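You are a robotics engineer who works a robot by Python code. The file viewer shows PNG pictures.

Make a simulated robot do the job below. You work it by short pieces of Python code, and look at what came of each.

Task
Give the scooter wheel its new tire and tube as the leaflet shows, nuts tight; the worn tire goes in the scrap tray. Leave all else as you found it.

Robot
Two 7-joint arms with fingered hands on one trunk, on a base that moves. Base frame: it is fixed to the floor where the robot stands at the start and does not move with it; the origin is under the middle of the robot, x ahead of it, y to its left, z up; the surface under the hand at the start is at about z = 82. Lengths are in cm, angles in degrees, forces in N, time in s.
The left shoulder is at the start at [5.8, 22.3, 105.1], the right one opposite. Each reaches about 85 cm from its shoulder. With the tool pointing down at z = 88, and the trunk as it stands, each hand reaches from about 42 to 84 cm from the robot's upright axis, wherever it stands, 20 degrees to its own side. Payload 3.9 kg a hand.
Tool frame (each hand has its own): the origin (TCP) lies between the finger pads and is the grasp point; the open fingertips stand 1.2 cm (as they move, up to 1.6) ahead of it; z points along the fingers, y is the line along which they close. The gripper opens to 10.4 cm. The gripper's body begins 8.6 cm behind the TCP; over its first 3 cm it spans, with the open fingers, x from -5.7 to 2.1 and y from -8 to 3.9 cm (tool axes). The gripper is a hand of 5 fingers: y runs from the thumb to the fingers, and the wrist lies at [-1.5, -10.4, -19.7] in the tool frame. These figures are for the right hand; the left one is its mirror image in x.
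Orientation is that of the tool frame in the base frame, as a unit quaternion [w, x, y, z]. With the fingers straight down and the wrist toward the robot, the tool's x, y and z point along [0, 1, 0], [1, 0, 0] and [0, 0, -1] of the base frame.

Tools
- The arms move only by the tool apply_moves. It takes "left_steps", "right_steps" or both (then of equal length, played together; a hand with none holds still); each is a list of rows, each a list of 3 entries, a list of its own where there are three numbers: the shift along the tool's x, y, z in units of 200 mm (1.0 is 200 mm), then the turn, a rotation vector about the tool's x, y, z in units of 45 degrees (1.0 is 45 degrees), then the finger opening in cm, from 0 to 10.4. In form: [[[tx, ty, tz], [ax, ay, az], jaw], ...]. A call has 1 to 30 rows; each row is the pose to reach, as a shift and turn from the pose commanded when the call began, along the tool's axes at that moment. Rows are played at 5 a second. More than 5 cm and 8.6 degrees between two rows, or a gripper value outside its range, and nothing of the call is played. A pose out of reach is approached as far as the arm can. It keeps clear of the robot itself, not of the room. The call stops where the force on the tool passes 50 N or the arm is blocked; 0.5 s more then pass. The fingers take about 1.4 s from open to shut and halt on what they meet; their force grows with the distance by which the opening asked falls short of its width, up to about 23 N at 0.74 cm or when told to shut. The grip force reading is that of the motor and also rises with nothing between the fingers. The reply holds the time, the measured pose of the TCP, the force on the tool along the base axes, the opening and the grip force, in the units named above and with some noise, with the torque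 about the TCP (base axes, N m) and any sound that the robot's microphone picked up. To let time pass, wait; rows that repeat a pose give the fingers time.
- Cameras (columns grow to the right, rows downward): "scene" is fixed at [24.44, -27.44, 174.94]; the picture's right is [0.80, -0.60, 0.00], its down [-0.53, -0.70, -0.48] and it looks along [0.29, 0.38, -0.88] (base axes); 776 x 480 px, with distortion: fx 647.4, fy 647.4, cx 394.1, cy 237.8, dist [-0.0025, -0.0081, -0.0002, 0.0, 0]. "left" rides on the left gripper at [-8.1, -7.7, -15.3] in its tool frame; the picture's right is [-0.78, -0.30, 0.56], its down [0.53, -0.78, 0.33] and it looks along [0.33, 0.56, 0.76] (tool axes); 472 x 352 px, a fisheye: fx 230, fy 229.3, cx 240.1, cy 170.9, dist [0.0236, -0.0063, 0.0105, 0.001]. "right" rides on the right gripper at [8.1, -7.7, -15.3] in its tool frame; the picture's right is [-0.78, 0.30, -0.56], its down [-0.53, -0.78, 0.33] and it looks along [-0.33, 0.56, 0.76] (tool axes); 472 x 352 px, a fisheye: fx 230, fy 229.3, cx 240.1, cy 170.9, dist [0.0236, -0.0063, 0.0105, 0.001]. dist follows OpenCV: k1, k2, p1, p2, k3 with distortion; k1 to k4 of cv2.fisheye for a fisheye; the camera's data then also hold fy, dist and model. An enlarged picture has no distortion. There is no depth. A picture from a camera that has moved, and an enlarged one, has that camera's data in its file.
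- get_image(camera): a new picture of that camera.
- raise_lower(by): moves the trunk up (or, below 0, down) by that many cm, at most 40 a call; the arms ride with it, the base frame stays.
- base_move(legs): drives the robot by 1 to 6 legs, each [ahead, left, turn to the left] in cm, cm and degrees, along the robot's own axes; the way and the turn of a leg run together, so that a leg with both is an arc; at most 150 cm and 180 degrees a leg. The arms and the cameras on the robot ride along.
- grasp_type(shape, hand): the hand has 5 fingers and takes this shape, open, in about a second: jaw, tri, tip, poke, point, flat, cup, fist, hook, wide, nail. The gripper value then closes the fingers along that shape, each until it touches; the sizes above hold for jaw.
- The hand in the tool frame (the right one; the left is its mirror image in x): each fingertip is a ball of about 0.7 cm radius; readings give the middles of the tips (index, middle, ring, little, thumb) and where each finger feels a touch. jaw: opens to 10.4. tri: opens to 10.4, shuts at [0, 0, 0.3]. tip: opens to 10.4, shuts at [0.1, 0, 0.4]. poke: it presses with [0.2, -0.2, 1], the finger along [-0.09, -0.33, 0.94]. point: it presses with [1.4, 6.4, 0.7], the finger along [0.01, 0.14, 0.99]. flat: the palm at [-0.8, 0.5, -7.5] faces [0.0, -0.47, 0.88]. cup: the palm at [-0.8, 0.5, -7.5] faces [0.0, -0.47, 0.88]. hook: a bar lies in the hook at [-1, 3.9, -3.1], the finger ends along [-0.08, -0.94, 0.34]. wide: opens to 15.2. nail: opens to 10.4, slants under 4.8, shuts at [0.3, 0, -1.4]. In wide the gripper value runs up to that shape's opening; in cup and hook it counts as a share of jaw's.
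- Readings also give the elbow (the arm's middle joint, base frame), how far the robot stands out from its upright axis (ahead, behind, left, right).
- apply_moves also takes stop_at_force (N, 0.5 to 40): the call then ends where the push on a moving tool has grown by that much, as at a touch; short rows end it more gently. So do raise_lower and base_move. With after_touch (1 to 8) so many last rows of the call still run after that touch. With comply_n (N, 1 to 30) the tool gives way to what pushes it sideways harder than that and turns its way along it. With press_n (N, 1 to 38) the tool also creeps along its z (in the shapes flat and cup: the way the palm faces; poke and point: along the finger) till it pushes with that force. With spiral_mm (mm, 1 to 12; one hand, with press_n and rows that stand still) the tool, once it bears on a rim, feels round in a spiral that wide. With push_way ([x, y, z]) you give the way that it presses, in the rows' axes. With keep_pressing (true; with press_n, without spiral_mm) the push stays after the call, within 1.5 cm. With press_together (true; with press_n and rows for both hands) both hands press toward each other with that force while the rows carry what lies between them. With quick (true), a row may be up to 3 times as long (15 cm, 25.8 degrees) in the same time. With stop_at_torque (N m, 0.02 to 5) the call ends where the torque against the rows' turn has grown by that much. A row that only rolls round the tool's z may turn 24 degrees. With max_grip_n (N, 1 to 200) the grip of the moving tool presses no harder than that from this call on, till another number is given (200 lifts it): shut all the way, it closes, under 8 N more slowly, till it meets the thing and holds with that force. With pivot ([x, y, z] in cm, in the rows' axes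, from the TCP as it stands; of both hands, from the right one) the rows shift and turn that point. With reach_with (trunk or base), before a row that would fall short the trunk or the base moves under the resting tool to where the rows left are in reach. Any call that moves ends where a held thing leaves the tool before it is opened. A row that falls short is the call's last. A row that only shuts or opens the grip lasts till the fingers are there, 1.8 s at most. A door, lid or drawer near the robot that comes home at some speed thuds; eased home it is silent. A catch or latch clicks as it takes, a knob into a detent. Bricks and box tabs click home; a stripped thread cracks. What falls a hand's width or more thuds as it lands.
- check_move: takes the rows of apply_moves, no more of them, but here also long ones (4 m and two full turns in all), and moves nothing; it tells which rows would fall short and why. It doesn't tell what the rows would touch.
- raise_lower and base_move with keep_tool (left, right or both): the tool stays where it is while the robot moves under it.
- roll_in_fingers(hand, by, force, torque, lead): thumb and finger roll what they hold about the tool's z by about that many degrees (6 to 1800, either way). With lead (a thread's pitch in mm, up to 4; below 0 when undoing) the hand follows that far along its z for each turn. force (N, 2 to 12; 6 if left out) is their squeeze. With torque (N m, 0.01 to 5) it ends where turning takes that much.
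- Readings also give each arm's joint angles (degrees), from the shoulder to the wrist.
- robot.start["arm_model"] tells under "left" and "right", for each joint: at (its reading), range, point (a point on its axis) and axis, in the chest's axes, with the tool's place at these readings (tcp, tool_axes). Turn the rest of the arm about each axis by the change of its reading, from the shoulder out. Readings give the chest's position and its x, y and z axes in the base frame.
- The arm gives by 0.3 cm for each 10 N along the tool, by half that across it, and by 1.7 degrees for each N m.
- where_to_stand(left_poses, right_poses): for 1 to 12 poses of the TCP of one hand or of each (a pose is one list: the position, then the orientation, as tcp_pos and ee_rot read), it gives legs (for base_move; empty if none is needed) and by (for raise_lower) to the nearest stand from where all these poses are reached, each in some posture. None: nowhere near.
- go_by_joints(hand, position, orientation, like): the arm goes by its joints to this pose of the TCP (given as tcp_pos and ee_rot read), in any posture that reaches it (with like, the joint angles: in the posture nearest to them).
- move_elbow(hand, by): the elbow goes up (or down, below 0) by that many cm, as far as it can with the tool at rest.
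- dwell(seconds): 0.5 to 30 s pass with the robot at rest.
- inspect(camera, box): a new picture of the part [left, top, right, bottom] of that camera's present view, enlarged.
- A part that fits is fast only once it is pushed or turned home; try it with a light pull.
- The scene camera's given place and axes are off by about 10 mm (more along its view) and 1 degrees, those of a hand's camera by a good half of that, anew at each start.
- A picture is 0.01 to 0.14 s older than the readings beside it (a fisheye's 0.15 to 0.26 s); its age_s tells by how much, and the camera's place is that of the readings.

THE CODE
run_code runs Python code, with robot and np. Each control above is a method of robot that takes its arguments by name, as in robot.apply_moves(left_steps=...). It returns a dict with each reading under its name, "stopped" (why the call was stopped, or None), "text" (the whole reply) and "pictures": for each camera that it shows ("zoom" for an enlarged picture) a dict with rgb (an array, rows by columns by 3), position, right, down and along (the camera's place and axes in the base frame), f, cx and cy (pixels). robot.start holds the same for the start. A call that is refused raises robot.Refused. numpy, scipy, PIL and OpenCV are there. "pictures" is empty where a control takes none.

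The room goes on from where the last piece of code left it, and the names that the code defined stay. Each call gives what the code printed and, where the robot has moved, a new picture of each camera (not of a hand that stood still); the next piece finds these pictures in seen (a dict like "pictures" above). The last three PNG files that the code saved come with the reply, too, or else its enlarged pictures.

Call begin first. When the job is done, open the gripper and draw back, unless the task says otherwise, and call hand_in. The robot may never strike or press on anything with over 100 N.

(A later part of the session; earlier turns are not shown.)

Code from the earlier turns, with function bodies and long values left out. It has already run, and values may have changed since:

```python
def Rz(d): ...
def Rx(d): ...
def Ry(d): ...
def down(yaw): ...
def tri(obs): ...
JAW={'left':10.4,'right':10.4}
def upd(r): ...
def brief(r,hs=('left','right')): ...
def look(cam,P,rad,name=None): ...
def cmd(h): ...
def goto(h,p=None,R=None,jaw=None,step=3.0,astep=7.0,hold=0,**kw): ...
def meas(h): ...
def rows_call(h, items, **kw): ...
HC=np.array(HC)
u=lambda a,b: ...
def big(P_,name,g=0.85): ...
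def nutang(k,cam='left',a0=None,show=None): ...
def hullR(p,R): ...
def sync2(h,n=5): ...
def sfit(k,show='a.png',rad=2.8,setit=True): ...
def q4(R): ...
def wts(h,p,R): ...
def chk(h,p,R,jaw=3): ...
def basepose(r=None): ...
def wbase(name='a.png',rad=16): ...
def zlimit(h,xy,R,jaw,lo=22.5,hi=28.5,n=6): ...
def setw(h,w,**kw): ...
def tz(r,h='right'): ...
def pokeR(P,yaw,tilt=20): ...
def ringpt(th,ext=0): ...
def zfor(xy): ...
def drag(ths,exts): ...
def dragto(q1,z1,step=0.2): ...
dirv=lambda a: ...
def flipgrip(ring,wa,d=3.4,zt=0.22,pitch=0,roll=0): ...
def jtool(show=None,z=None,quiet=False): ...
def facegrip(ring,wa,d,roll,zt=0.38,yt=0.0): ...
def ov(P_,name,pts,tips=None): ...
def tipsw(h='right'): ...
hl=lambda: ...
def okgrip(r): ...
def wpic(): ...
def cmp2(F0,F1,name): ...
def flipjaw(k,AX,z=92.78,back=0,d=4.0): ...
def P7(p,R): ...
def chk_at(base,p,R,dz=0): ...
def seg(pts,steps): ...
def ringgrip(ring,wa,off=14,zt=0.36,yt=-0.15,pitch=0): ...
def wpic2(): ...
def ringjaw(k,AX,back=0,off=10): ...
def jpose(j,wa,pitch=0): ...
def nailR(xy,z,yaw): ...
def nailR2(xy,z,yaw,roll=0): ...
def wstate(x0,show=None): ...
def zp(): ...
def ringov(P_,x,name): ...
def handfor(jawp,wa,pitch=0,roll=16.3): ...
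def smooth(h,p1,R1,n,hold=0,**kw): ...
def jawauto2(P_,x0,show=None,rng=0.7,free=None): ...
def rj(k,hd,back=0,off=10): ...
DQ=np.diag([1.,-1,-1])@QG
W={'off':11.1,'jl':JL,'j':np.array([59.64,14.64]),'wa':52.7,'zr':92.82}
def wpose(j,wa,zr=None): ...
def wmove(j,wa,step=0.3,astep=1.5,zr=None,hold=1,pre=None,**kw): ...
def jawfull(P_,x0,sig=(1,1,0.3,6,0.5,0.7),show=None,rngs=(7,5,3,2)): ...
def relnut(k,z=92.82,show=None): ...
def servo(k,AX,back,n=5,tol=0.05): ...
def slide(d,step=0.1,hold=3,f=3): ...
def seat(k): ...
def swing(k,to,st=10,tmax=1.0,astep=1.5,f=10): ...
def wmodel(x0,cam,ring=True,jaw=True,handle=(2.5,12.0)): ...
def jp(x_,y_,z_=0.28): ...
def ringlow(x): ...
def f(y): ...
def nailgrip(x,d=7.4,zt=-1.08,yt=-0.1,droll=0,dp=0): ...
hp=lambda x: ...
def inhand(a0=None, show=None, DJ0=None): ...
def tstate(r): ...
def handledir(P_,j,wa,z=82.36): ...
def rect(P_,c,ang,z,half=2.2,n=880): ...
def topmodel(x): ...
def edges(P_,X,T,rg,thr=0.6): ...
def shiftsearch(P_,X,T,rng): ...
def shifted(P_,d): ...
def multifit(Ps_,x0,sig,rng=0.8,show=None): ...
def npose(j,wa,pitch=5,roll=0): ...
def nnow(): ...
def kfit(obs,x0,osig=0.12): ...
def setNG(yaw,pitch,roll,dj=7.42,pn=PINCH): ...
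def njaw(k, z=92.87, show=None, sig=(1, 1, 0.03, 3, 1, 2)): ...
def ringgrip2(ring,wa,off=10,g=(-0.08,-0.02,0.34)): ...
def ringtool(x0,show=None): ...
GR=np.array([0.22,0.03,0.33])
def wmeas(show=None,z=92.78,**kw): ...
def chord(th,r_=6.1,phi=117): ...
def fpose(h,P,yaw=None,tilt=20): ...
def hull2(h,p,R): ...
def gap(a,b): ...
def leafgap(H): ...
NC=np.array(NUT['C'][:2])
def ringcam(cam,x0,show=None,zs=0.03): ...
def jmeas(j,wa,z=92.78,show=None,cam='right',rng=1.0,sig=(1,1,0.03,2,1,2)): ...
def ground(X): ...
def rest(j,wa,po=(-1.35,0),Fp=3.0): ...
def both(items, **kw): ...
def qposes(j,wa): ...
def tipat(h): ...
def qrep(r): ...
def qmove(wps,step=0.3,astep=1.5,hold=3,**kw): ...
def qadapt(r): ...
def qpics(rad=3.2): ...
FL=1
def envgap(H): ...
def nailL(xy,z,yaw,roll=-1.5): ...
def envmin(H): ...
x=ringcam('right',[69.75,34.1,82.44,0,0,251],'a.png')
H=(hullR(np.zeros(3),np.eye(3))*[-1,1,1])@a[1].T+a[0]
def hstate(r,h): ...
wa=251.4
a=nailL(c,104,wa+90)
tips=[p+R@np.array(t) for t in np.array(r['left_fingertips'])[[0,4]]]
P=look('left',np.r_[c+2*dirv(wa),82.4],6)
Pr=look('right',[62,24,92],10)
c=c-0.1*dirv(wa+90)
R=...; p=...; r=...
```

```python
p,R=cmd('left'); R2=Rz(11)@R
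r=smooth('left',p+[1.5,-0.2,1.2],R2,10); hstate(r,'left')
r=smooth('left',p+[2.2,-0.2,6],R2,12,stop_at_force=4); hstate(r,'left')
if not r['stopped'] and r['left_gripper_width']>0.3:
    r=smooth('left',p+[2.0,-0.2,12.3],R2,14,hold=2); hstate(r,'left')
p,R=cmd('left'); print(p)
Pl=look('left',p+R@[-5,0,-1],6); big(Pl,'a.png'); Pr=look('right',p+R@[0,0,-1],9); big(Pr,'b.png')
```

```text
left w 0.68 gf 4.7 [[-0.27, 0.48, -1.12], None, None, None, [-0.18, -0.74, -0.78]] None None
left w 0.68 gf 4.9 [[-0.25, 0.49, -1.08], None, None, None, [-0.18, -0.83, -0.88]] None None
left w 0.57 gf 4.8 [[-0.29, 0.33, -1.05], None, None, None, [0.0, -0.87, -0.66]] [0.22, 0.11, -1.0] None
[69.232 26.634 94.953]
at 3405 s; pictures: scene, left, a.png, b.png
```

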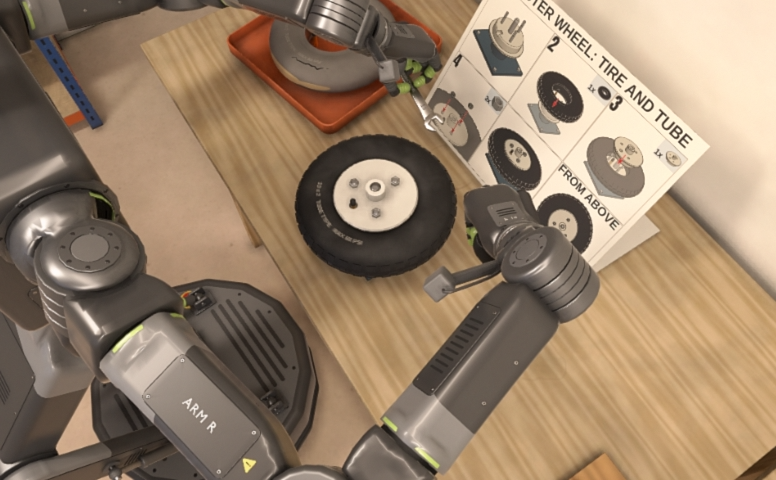

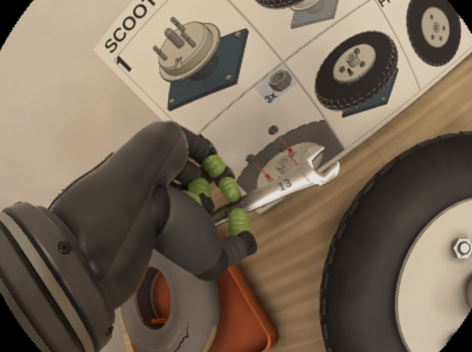

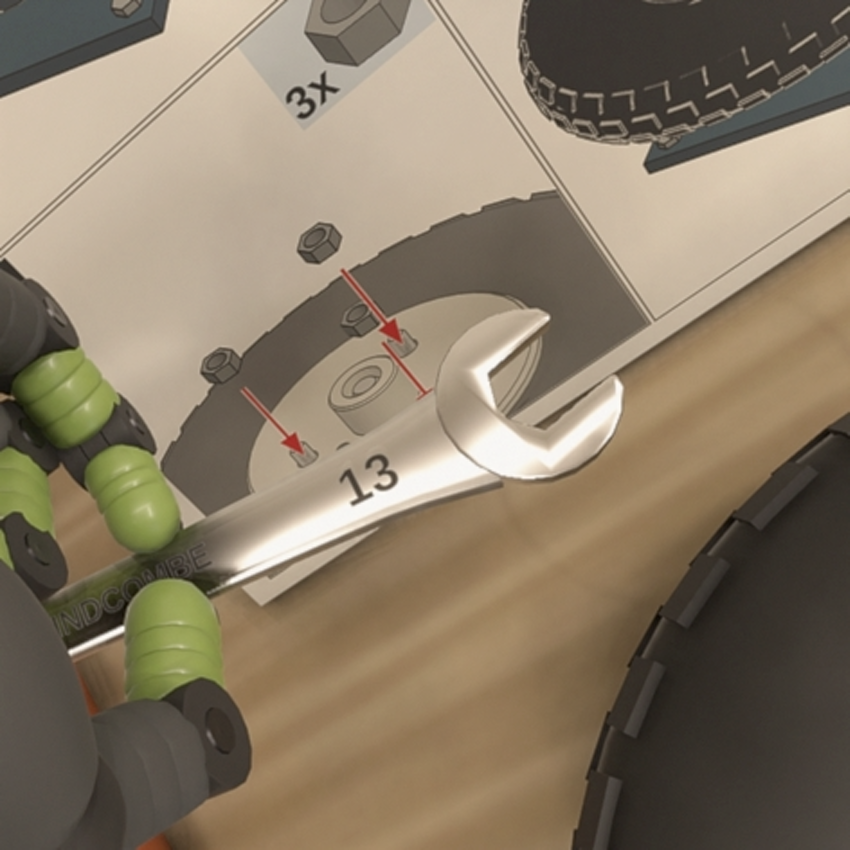

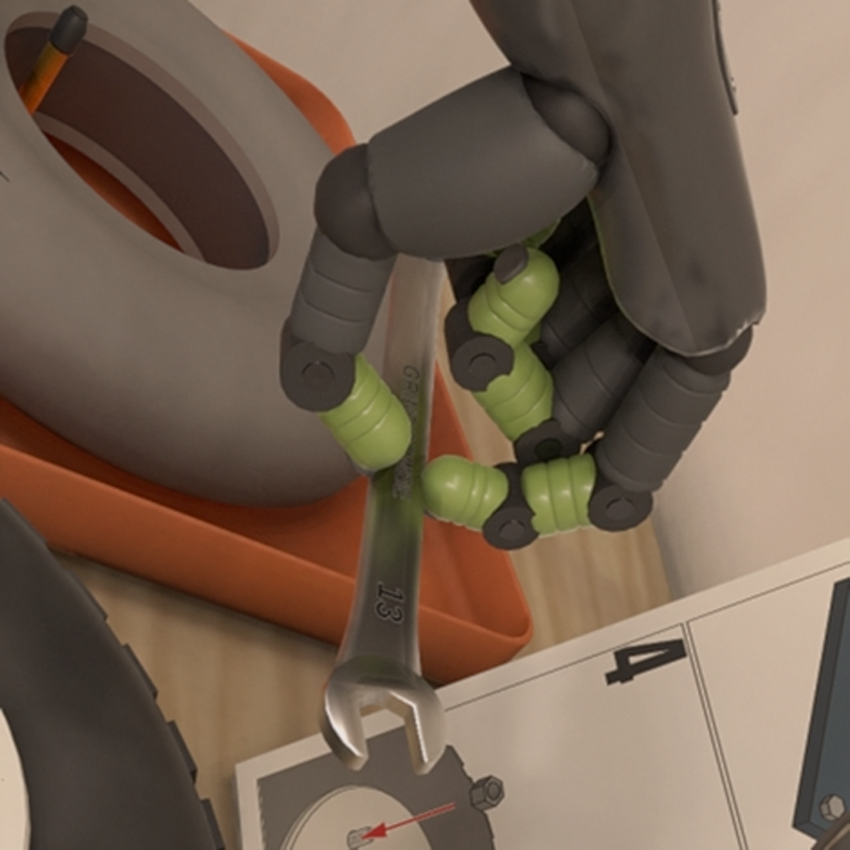

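```python
jw,e=tri([(Pl,*u(530,398)),(Pr,*u(388,715))]); p,R=cmd('left'); print(jw,e,R.T@(jw-p))
jt=R.T@(jw-[0,0,0.28]-p); PL=np.array([-0.25,-0.2,-0.92]); v=jt-PL; pit=np.degrees(np.arcsin(v[2]/np.linalg.norm(v))); yaw_=np.degrees(np.arctan2(v[1],-v[0])); print(pit,yaw_,np.linalg.norm(v))
def lpose(j,wa,pit_,roll=-1.5):
    # left nail hold: hand leaned back by pit_ so that the wrench is level
    R_=down(wa+90+yaw_*0)@Rx(roll)@Ry(-pit_); return np.array(j)-R_@(PL+7.1*np.array([-np.cos(np.radians(pit_)),np.sin(np.radians(yaw_)),np.sin(np.radians(pit_))])),R_
JT_=HC[:2]+4.75*dirv(82); WT=145
a=lpose([*JT_,92.8],WT,pit); print(a[0],a[1]@v/np.linalg.norm(v))
print([chk('left',*lpose([*JT_,z],w_,pit),0) for z,w_ in ((97,200),(97,WT),(92.8,WT))])
```

```text
[68.092 19.646 94.329] [0.01, 0.01] [-7.077 -0.204  0.628]
14.98896988202971 -0.09498893237818226 7.067013668766997
[59.954 16.043 91.853] [-0.818  0.575 -0.   ]
['OK', 'x(base 10.0 0.0 to the left)', 'x(base 10.0 0.0 to the left)']
at 3405 s; pictures: scene
```

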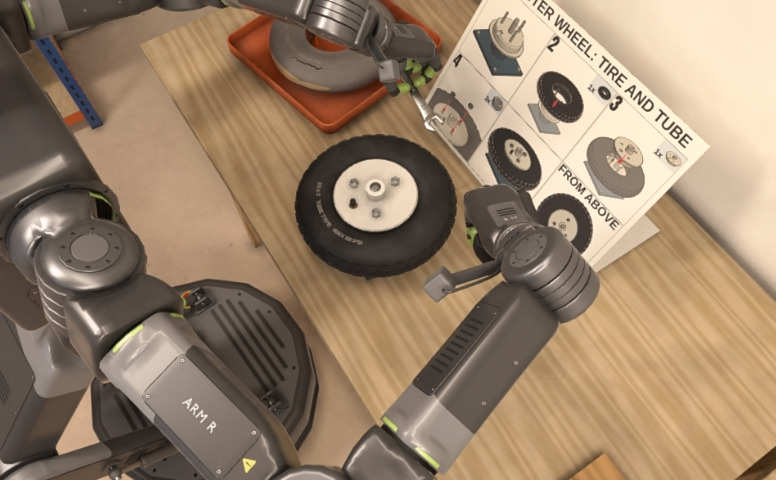

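```python
def lpose2(c3,wa,lean):
    R_=down(wa+90)@Rx(-1.5)@Ry(-lean); return np.array(c3)-R_@PL,R_
for WT,cc,aa in ((145,4.2,2.2),(152,4.3,1.5),(158,4.4,0.8)):
    foot=HC[:2]+cc*dirv(WT-90); jt_=foot+aa*dirv(WT); pc=jt_-7.07*dirv(WT); com=jt_-7.5*dirv(WT)
    print(WT,jt_.round(2),'dC %.2f'%np.linalg.norm(jt_-NC),'com r %.1f'%np.linalg.norm(com-HC[:2]),pc.round(1),[[chk('left',*lpose2([*pc,z],WT,ln),0)[:6] for z in (97.5,92.7)] for ln in (0,5,10)])
```

```text
145 [54.22 20.31] dC 2.61 com r 6.8 [60.  16.3] [['OK', 'OK'], ['OK', 'OK'], ['T-10.0', 'T-10.0']]
152 [54.3  20.11] dC 2.58 com r 7.4 [60.5 16.8] [['OK', 'OK'], ['OK', 'OK'], ['OK', 'OK']]
158 [54.52 19.99] dC 2.71 com r 8.0 [61.1 17.3] [['OK', 'OK'], ['OK', 'OK'], ['OK', 'OK']]
at 3405 s; pictures: scene
```

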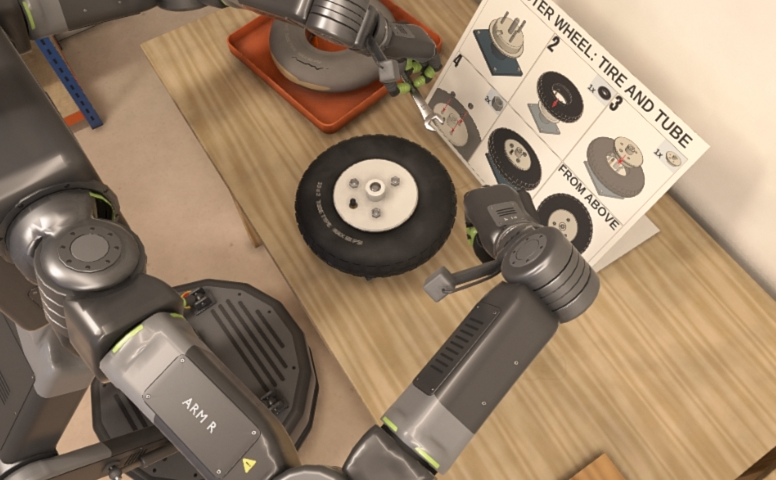

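```python
WT=150; jt_=HC[:2]+4.4*dirv(WT-90)+1.6*dirv(WT); pc=jt_-7.07*dirv(WT)
p,R=cmd('left'); r=smooth('left',p+[-1,0,1.8],R,5)
r=smooth('left',*lpose2([*pc,97.6],WT,6),28); hstate(r,'left')
r=smooth('left',*lpose2([*pc,95.6],WT,6),7,hold=1); hstate(r,'left')
Pl=look('left',[*(jt_-2*dirv(WT)),93.5],6); ov(Pl,'a.png',topmodel(np.r_[jt_,94.4,0,9,WT])[0]); Pr=look('right',[57,17,93.5],7); ov(Pr,'b.png',topmodel(np.r_[jt_,94.4,0,9,WT])[0])
```

```text
left w 0.53 gf 5.0 [[-0.28, 0.42, -0.95], None, None, None, [0.08, -0.93, -0.66]] None None
left w 0.53 gf 5.1 [[-0.36, 0.36, -1.03], None, None, None, [0.03, -0.94, -0.71]] None None
at 3415 s; pictures: scene, left, a.png, b.png
```

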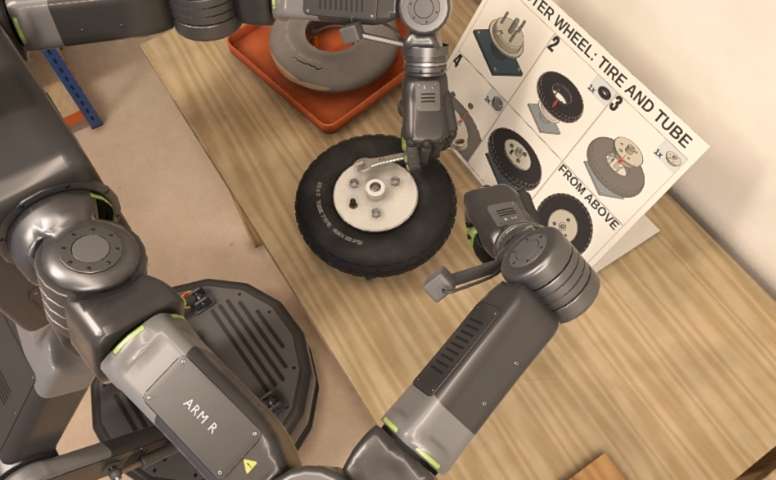

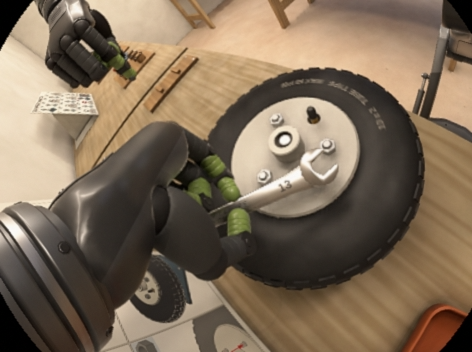

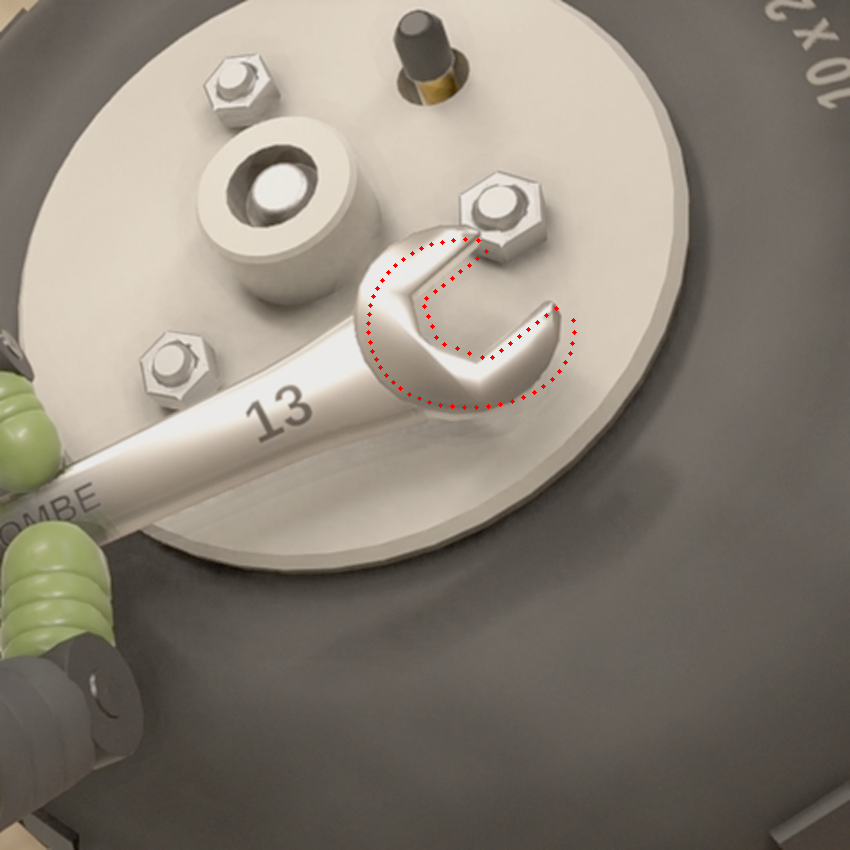

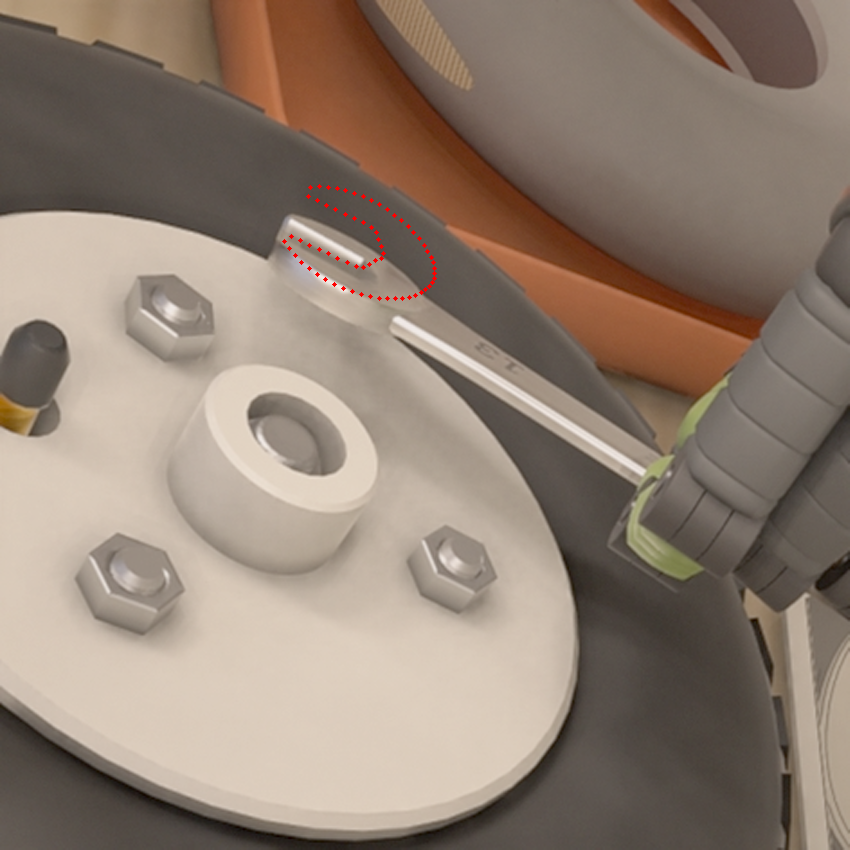

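```python
r=goto('left',*lpose2([*pc,93.25],WT,4),step=0.25,hold=3,stop_at_force=3); hstate(r,'left')
for i in range(7):
    F=r.get('left_mean force')
    if r['stopped'] or (F and F[2]>0.5): break
    p,R=cmd('left'); r=goto('left',p-[0,0,0.1],R,hold=4,stop_at_force=3); print(np.round(cmd('left')[0],2),end=' '); hstate(r,'left')
p,R=cmd('left')
r=rows_call('left',[(p+[0,0,0.05],R,w) for w in (0.6,0.95,1.3,1.6,2.0,2.0)]); hstate(r,'left')
r=upd(robot.dwell(seconds=1.5)); hstate(r,'left')
Pl=look('left',[*(jt_-2*dirv(WT)),93.5],6); big(Pl,'a.png')
```

```text
left w 0.52 gf 4.6 [[-0.19, 0.34, -1.04], None, None, None, [-0.1, -0.8, -0.82]] [-0.12, -0.11, -0.7] None
[60.6  16.4  92.22] left w 0.52 gf 5.2 [[-0.15, 0.38, -1.07], None, None, None, [-0.11, -0.81, -0.87]] [0.21, -0.28, -0.79] None
[60.6  16.4  92.12] left w 0.52 gf 4.9 [[-0.26, 0.35, -1.03], None, None, None, [-0.17, -0.76, -0.8]] [0.13, -0.06, -0.38] None
[60.6  16.4  92.02] left w 0.52 gf 4.8 [[-0.13, 0.49, -1.05], None, None, None, [-0.19, -0.75, -0.82]] [0.36, -0.43, 1.05] None
left w 2.14 gf 0.0 None [-0.24, -0.02, -0.11] None
left w 2.14 gf 0.0 None [0.16, -0.18, 0.15] None
at 3425 s; pictures: scene, left, a.png
```

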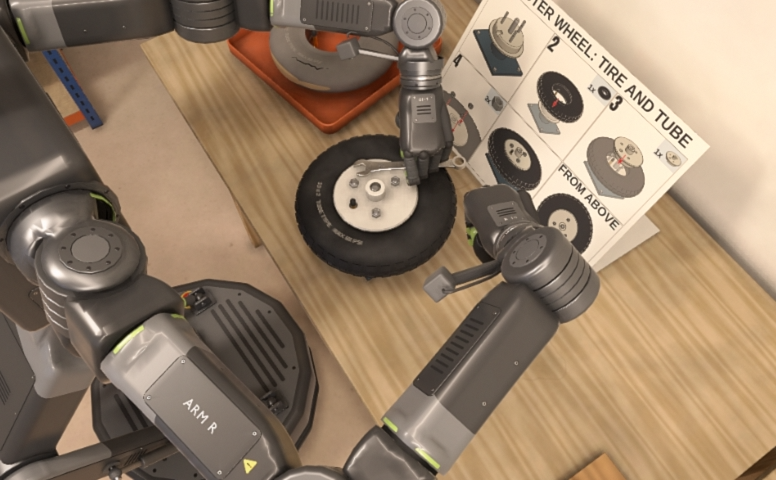

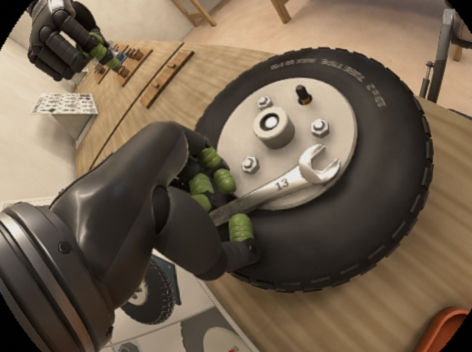

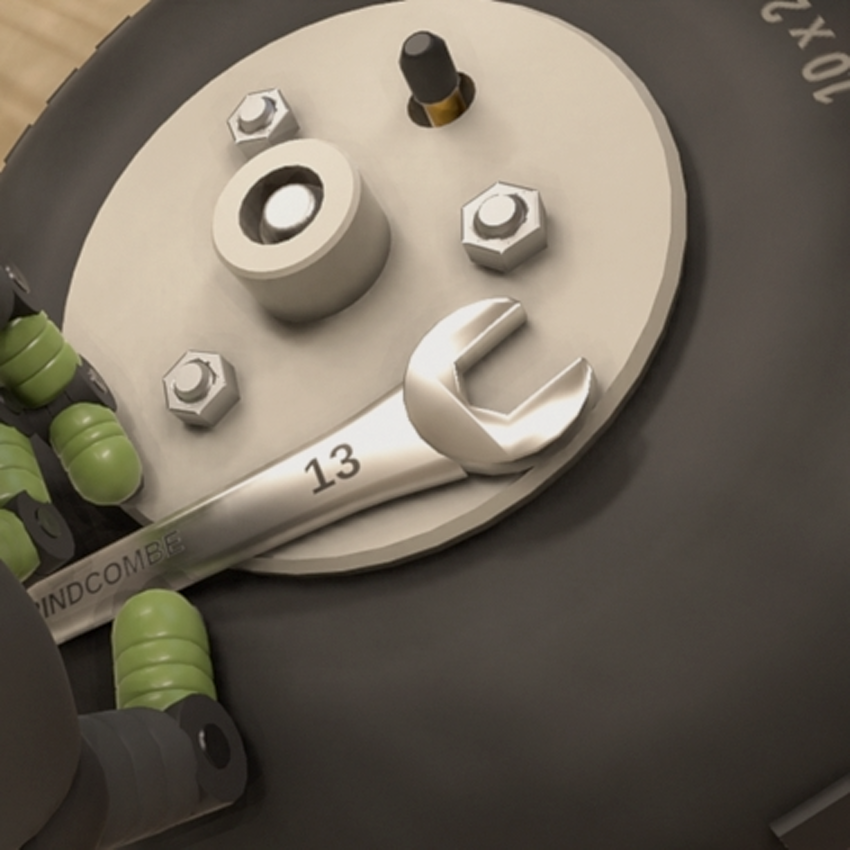

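```python
print(cmd('left') if callable(cmd) else cmd)
print(W,GR,FL)
```

```text
(array([60.595, 16.396, 92.07 ]), array([[ 0.863, -0.5  , -0.073],
       [-0.5  , -0.866,  0.012],
       [-0.07 ,  0.026, -0.997]]))
{'off': np.float64(14.561745100617259), 'jl': np.float64(14.951173477643465), 'j': array([58.492, 11.311]), 'wa': np.float64(255.71132662153548), 'zr': 92.82} [0.22 0.03 0.33] 1
at 3425 s; pictures: none, as the robot has not moved
```

```python
p,R=cmd('left')
r=goto('left',p+[0,0,1.5],R,step=0.3,hold=1); brief(r) if False else None
print(r['stopped'],r['left_wrist_force'])
r=goto('left',p+[0,0,8],R,step=1.5,hold=1); print(r['stopped'])
pp,RR=fpose('left',[47,50,104],-60,10)
print(chk('left',pp,RR))
```

```text
None [0.5, 0.6, -1.0]
None
OK
at 3427 s; pictures: scene, left
```

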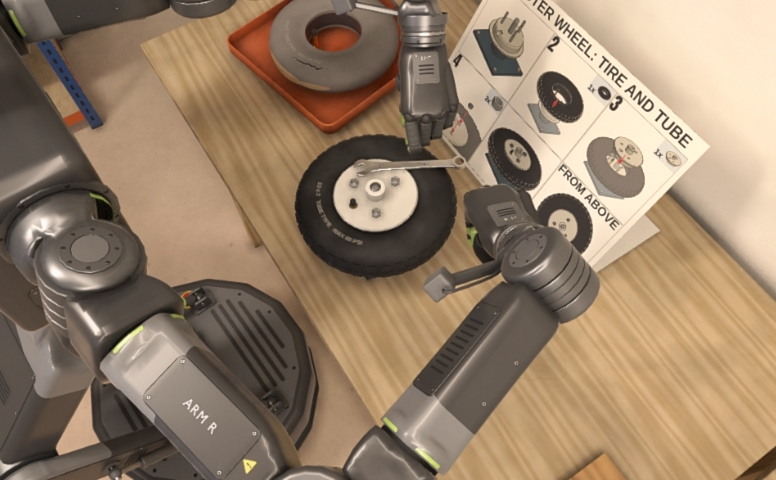

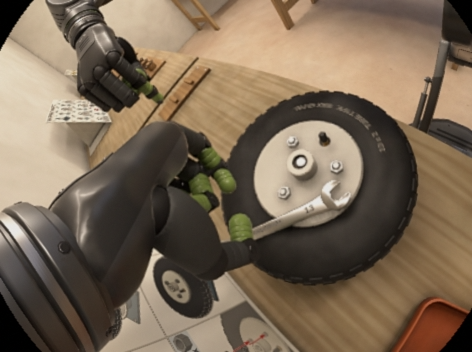

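```python
p,R=cmd('left')
r=goto('left',p+[0,0,4],R,step=1.5)
xw=jmeas([54.4,20.3],150,cam='left',show='a.png')
pp,RR=fpose('left',[47,50,106],-60,10)
r=goto('left',pp,RR,step=2.5,astep=6,hold=1); print(r['stopped'],r['left_tcp_pos'])
print(cmd('right'), r['right_joint angles'])
```

```text
multi [ 54.44  20.35  92.79   4.48  -4.53 146.29] ['e 0.68 n 57']
   r 4.81
None [47.04, 50.11, 106.1]
(array([ 56.126,  -3.203, 102.282]), array([[-0.906,  0.416,  0.073],
       [ 0.423,  0.893,  0.157],
       [-0.   ,  0.174, -0.985]])) [72.8, 84.3, -61.5, 95.3, 127.5, -71.3, -57.8]
at 3433 s; pictures: scene, left, a.png
```

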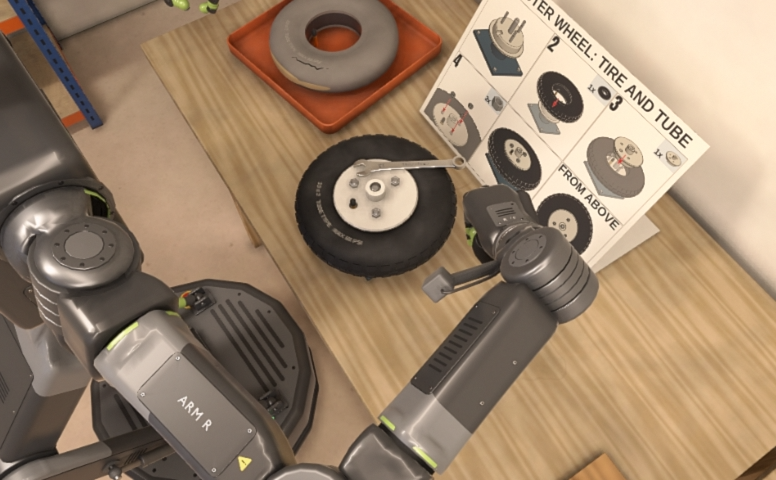

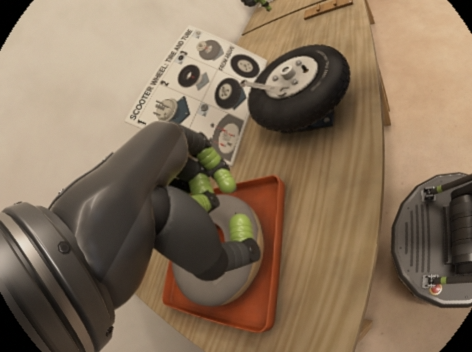

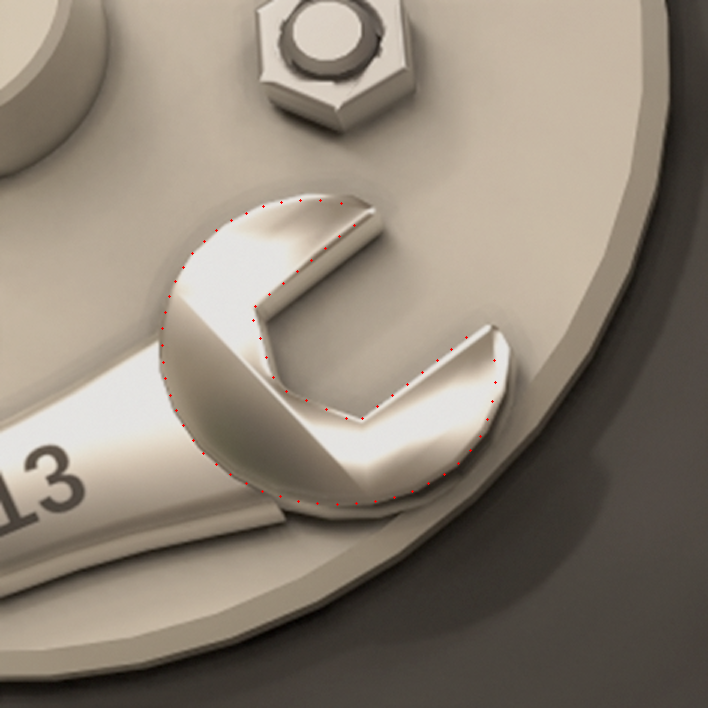

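```python
r=upd(robot.grasp_type(shape='tri',hand='right')); JAW['right']=10.4; sync2('right')
print(np.round(DQ,3))
wa0=148; ring0=np.r_[np.array([54.44,20.35])-15.05*dirv(wa0),92.68]
pg,Rg=ringgrip2(ring0,wa0,off=10,g=(-0.25,0,0.34)); print(pg,chk('right',pg,Rg),chk('right',pg+[0,0,5],Rg))
for k,hds in (('C',(78,48,18,-15,105)),('A',(93,33,-26,-80,-125)),('B',(-20,-80,-105))):
    print(k,[(hd,chk('right',*rj(k,hd))) for hd in hds])
r=goto('right',pg+[0,0,6],Rg,jaw=2.9,step=2,hold=3); print(r['stopped'],r['right_joint angles'])
```

```text
[[ 1.    -0.     0.012]
 [ 0.    -0.999 -0.049]
 [ 0.012  0.049 -0.999]]
[67.009 12.527 93.023] OK OK
C [(78, 'OK'), (48, 'OK'), (18, 'OK'), (-15, 'OK'), (105, 'OK')]
A [(93, 'OK'), (33, 'OK'), (-26, 'OK'), (-80, 'OK'), (-125, 'OK')]
B [(-20, 'OK'), (-80, 'OK'), (-105, 'OK')]
None [81.3, 57.3, -70.1, 95.7, 93.2, -61.7, -12.4]
at 3437 s; pictures: scene, right
```

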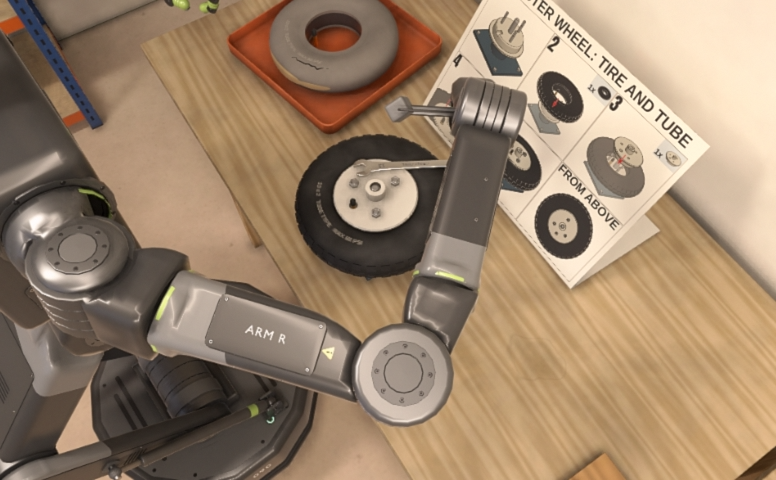

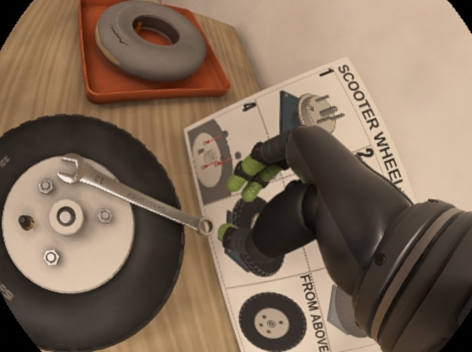

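```python
xr0=ringcam('right',[ring0[0],ring0[1],92.68,0,0,wa0],show='b.png')
xw=jmeas([54.44,20.35],wa0,show='a.png')
v=xw[:2]-xr0[:2]; print(np.linalg.norm(v),np.degrees(np.arctan2(v[1],v[0])))
```

```text
ring right [ 67.26  11.99  92.68  -0.14  -0.29 146.94] e 0.04 36
multi [ 54.76  20.24  92.78  -1.56  -0.07 146.33] ['e 0.59 n 59']
   r 4.77
14.974557062581834 146.58058701436417
at 3437 s; pictures: b.png, a.png
```

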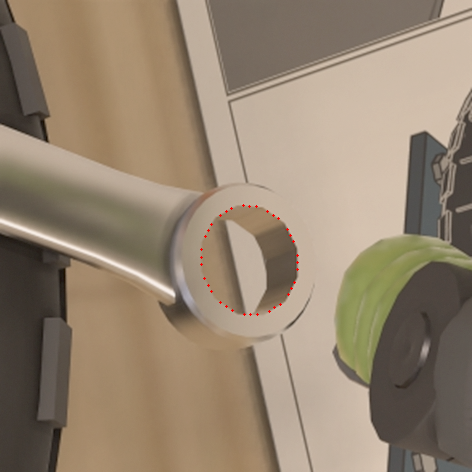

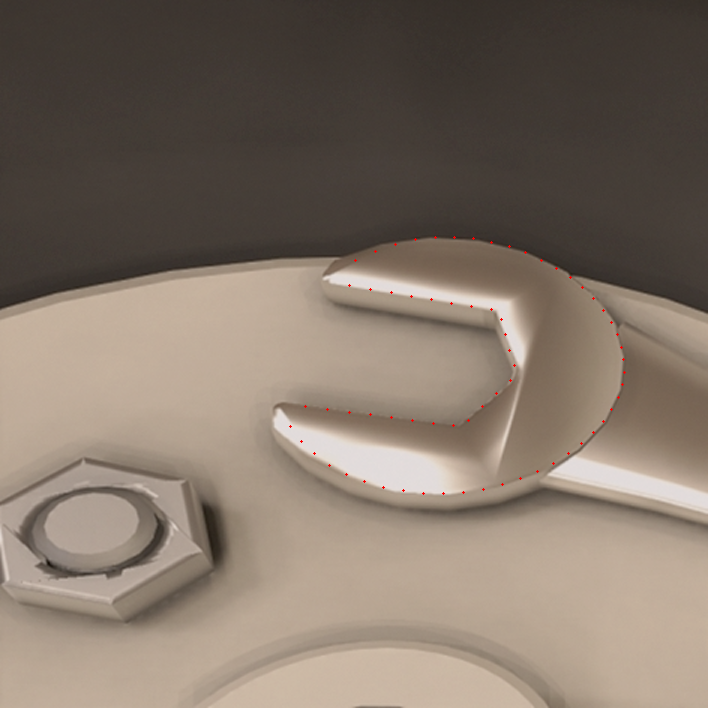

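```python
wa0=146.6
pg,Rg=ringgrip2([67.26,11.99,92.68],wa0,off=10,g=(-0.25,0,0.34))
r=goto('right',pg+[0,0,2],Rg,step=1,hold=2)
xr0=ringcam('right',[67.26,11.99,92.68,0,0,wa0],show='b.png')
pg,Rg=ringgrip2([xr0[0],xr0[1],92.68],wa0,off=10,g=(-0.25,0,0.34))
r=goto('right',pg+[0,0,2],Rg,step=1,hold=1)
r=goto('right',pg,Rg,step=0.4,hold=3,stop_at_force=5); tstate(r)
print(r['text'][:1500])
xr=ringtool([-0.25,0,0.2,2.8,0,10],show='a.png')
```

```text
ring right [ 66.98  12.09  92.67   0.07  -1.07 146.67] e 0.05 34
w 2.85 gf 0.1 None [0.02, 0.22, -0.22] None
time: 3440.9
left_tcp_pos: [47.19, 49.99, 106.08]
left_ee_rot: [0.083, 0.962, 0.261, 0.023]
left_wrist_force: [-0.4, -0.1, 0.4]
left_mean force: [-0.22, -0.03, -0.21]
left_wrist_torque: [0.03, 0.0, 0.01]
left_gripper_width: 2.14
left_gripper_force: 0.1
left_shape: nail
left_fingertips: [[-0.35, 1.76, -1.38], [0.9, -0.41, -4.79], [2.46, -0.69, -5.48], [3.61, -0.85, -6.2], [-0.36, -1.78, -1.49]]
left_joint angles: [104.1, 74.1, -83.4, 137.5, 100.4, -52.8, 6.2]
left_elbow: [26.98, 88.68, 118.39]
right_tcp_pos: [66.88, 12.05, 92.97]
right_ee_rot: [0.004, 0.369, 0.929, 0.024]
right_wrist_force: [-0.8, 0.7, -0.6]
right_mean force: [0.02, 0.22, -0.22]
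right_wrist_torque: [0.0, 0.0, 0.0]
right_gripper_width: 2.85
right_gripper_force: 0.1
right_shape: tri
right_fingertips: [[0.94, 2.21, 0.42], [-0.93, 2.14, 0.44], [-2.53, -0.8, -5.49], [-3.59, -0.8, -6.19], [-0.04, -2.25, 0.26]]
right_joint angles: [74.3, 58.3, -71.6, 96.6, 89.1, -54.6, -12.3]
right_elbow: [34.78, -13.57, 110.58]
right joints allow a turn about the tool's z of: [180.0, -150.0]
trunk travel left (down, up): [-27.9, 11.3]
robot x, y, heading: [13.75, 35.19, 0.5]
stands out: [58.5, 38.0, 59.8, 56.5]
chest position: [12.5, 35.24, 116.17]
chest axes: [[0.9988, 0.0032, -0.0495], [-0.0032, 1.0, 0.0], [0.0495, 0.0001, 0.9988]]
  ring in tool [-0.16  0.12  0.19  3.1  -0.56  9.46] e 0.04 36
at 3441 s; pictures: scene, right, b.png, a.png
```

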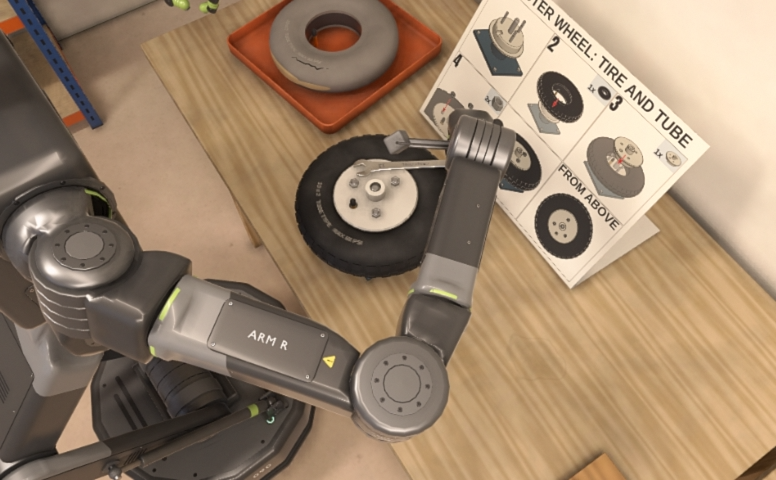

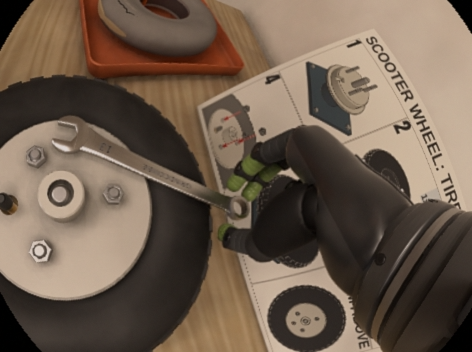

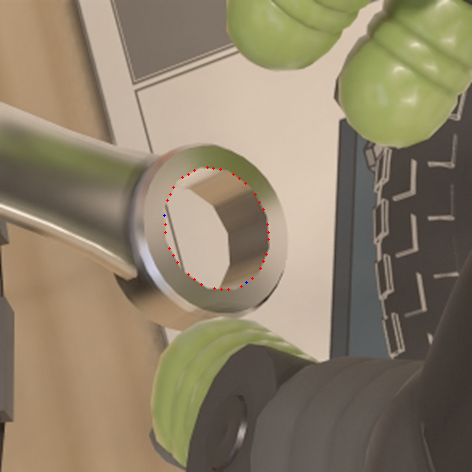

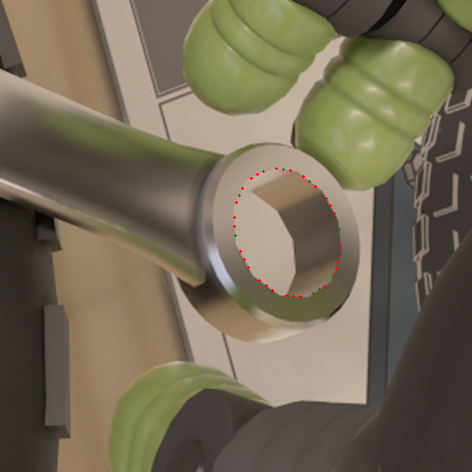

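```python
p,R=cmd('right')
r=goto('right',p+R@[0.1,0,0],R,step=0.1,hold=2)
r=goto('right',jaw=0,hold=4,max_grip_n=7); tstate(r); print(r['right_fingertips'])
xr=ringtool([-0.2,0,0.2,2.8,0,10],show='a.png')
r=goto('right',jaw=0,hold=4,max_grip_n=15); tstate(r); print(r['right_fingertips'])
xr=ringtool(xr,show='b.png')
```

```text
w 1.27 gf 7.2 [[0.66, 0.5, 0.4], [-0.82, 0.81, 0.4], None, None, [-0.03, -1.14, 0.35]] [-0.03, -0.07, 0.09] None
[[0.76, 0.97, 0.38], [-0.87, 1.32, 0.5], [-2.39, -0.73, -6.29], [-3.62, -0.68, -6.83], [0.05, -1.68, 0.29]]
  ring in tool [-0.2  -0.32  0.19  1.82 -0.4   5.44] e 0.04 34
w 1.14 gf 14.7 [[0.78, 0.65, 0.46], [-0.69, 0.9, 0.45], None, None, [0.11, -1.1, 0.33]] [-0.15, -0.15, -0.16] None
[[0.91, 1.0, 0.39], [-0.79, 1.32, 0.37], [-2.39, -0.49, -6.54], [-3.68, -0.54, -7.1], [0.01, -1.65, 0.24]]
  ring in tool [-0.19 -0.28  0.18  3.15 -0.03  4.92] e 0.17 36
at 3445 s; pictures: scene, right, a.png, b.png
```

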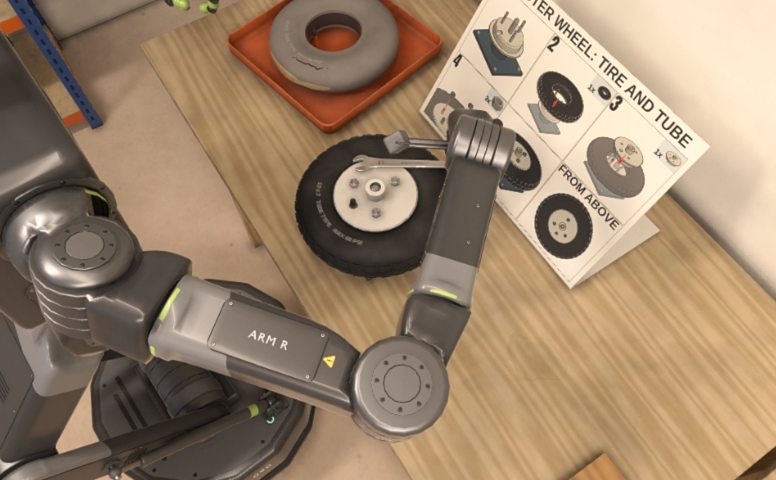

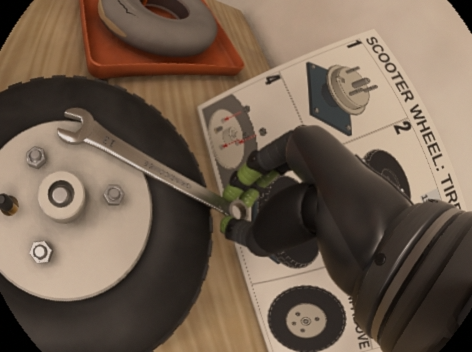

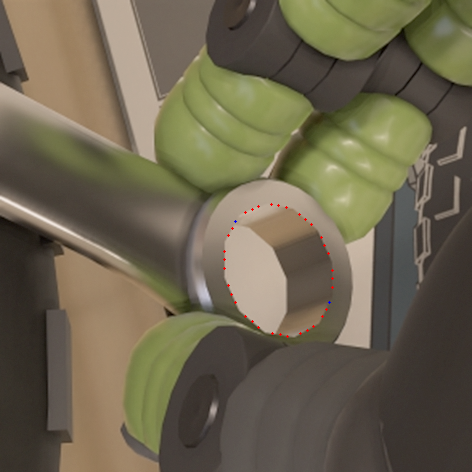

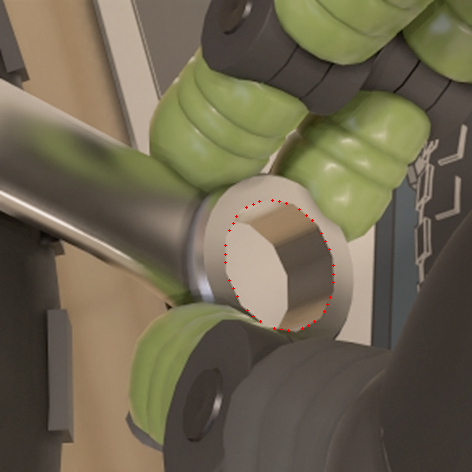

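```python
GR=np.array([-0.27,-0.2,0.33])
p_,R_=cmd('right'); rg_=p_+R_@GR; print(rg_)
W.update(off=5,jl=15.05,wa=146.6-5,j=rg_[:2]+15.05*dirv(141.6),zr=round(float(rg_[2]),2))
x_=wmeas('a.png'); print(W)
print(nutang('C','right'),nutang('A','right'))
```

```text
[66.781 11.994 92.681]
multi [ 55.06  20.89  92.78  -0.38   0.11 140.82] ['e 0.64 n 56']
   wa 142.8 off 6.19 jl 14.72 r 5.48
{'off': np.float64(6.191686678515083), 'jl': np.float64(14.717567291425164), 'j': array([55.059, 20.894]), 'wa': np.float64(142.79168667851508), 'zr': 92.68}
nut C angle 33.9 shift [ 0.07 -0.2 ] e 0.22 26 score 90
nut A angle 48.8 shift [-0.05 -0.22] e 0.58 26 score 87
(np.float64(33.904165852735545), array([ 0.07 , -0.201])) (np.float64(48.756367744919395), array([-0.052, -0.223]))
at 3445 s; pictures: a.png
```

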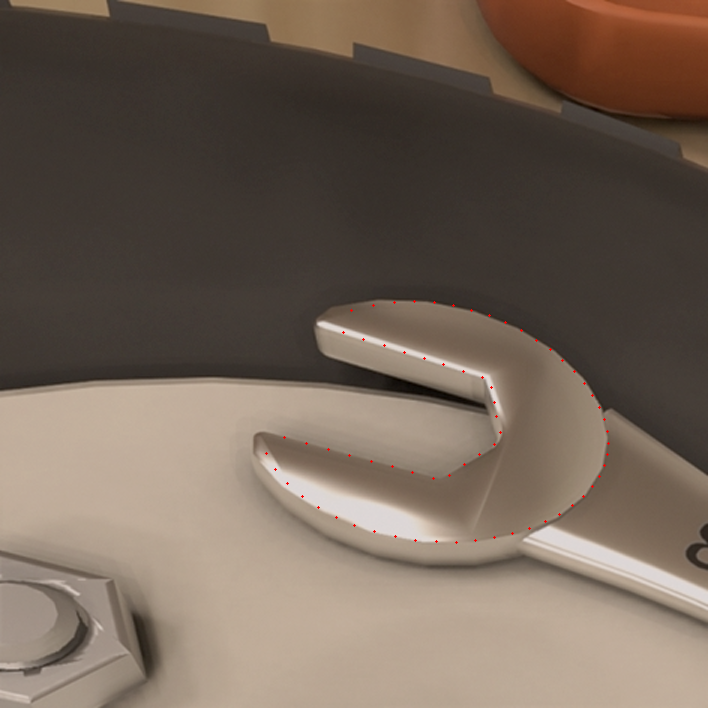

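```python
W['zr']=92.78
r=wmove([54.9,20.7],165,step=0.2,astep=1.5,hold=2,stop_at_force=5)
xr=ringtool(xr); x_=wmeas()
r=wmove([54.6,20.8],200,step=0.2,astep=1.5,hold=2,stop_at_force=5)
xr=ringtool(xr,show='b.png'); x_=wmeas('a.png'); print(nutang('C','right'))
```

```text
w 1.14 gf 14.8 F [0.51, -0.04, -0.53] [[0.81, 0.61, 0.33], [-0.78, 0.87, 0.49], None, None, [0.11, -1.08, 0.38]] J [102.5, -64.4, -40.7] []
  ring in tool [-0.17 -0.3   0.14  3.44  0.21  5.13] e 0.09 35
multi [ 54.85  20.97  92.78  -0.23   0.18 163.28] ['e 0.66 n 59']
   wa 164.1 off 5.25 jl 14.84 r 5.50
  w 1.12 gf 14.7 F [0.44, 0.31, 0.1] [[0.76, 0.46, 0.43], [-0.76, 0.72, 0.4], None, None, [0.03, -1.11, 0.32]] J [110.5, -84.4, -72.4] []
  ring in tool [-0.24 -0.33  0.17  2.6   0.07  5.95] e 0.08 36
multi [ 54.61  20.38  92.78  -2.04   0.21 201.03] ['e 0.65 n 56']
   wa 201.5 off 6.78 jl 14.98 r 4.87
nut C angle 33.3 shift [ 0.01 -0.09] e 0.65 32 score 90
(np.float64(33.291843697820326), array([ 0.006, -0.095]))
at 3454 s; pictures: scene, right, b.png, a.png
```

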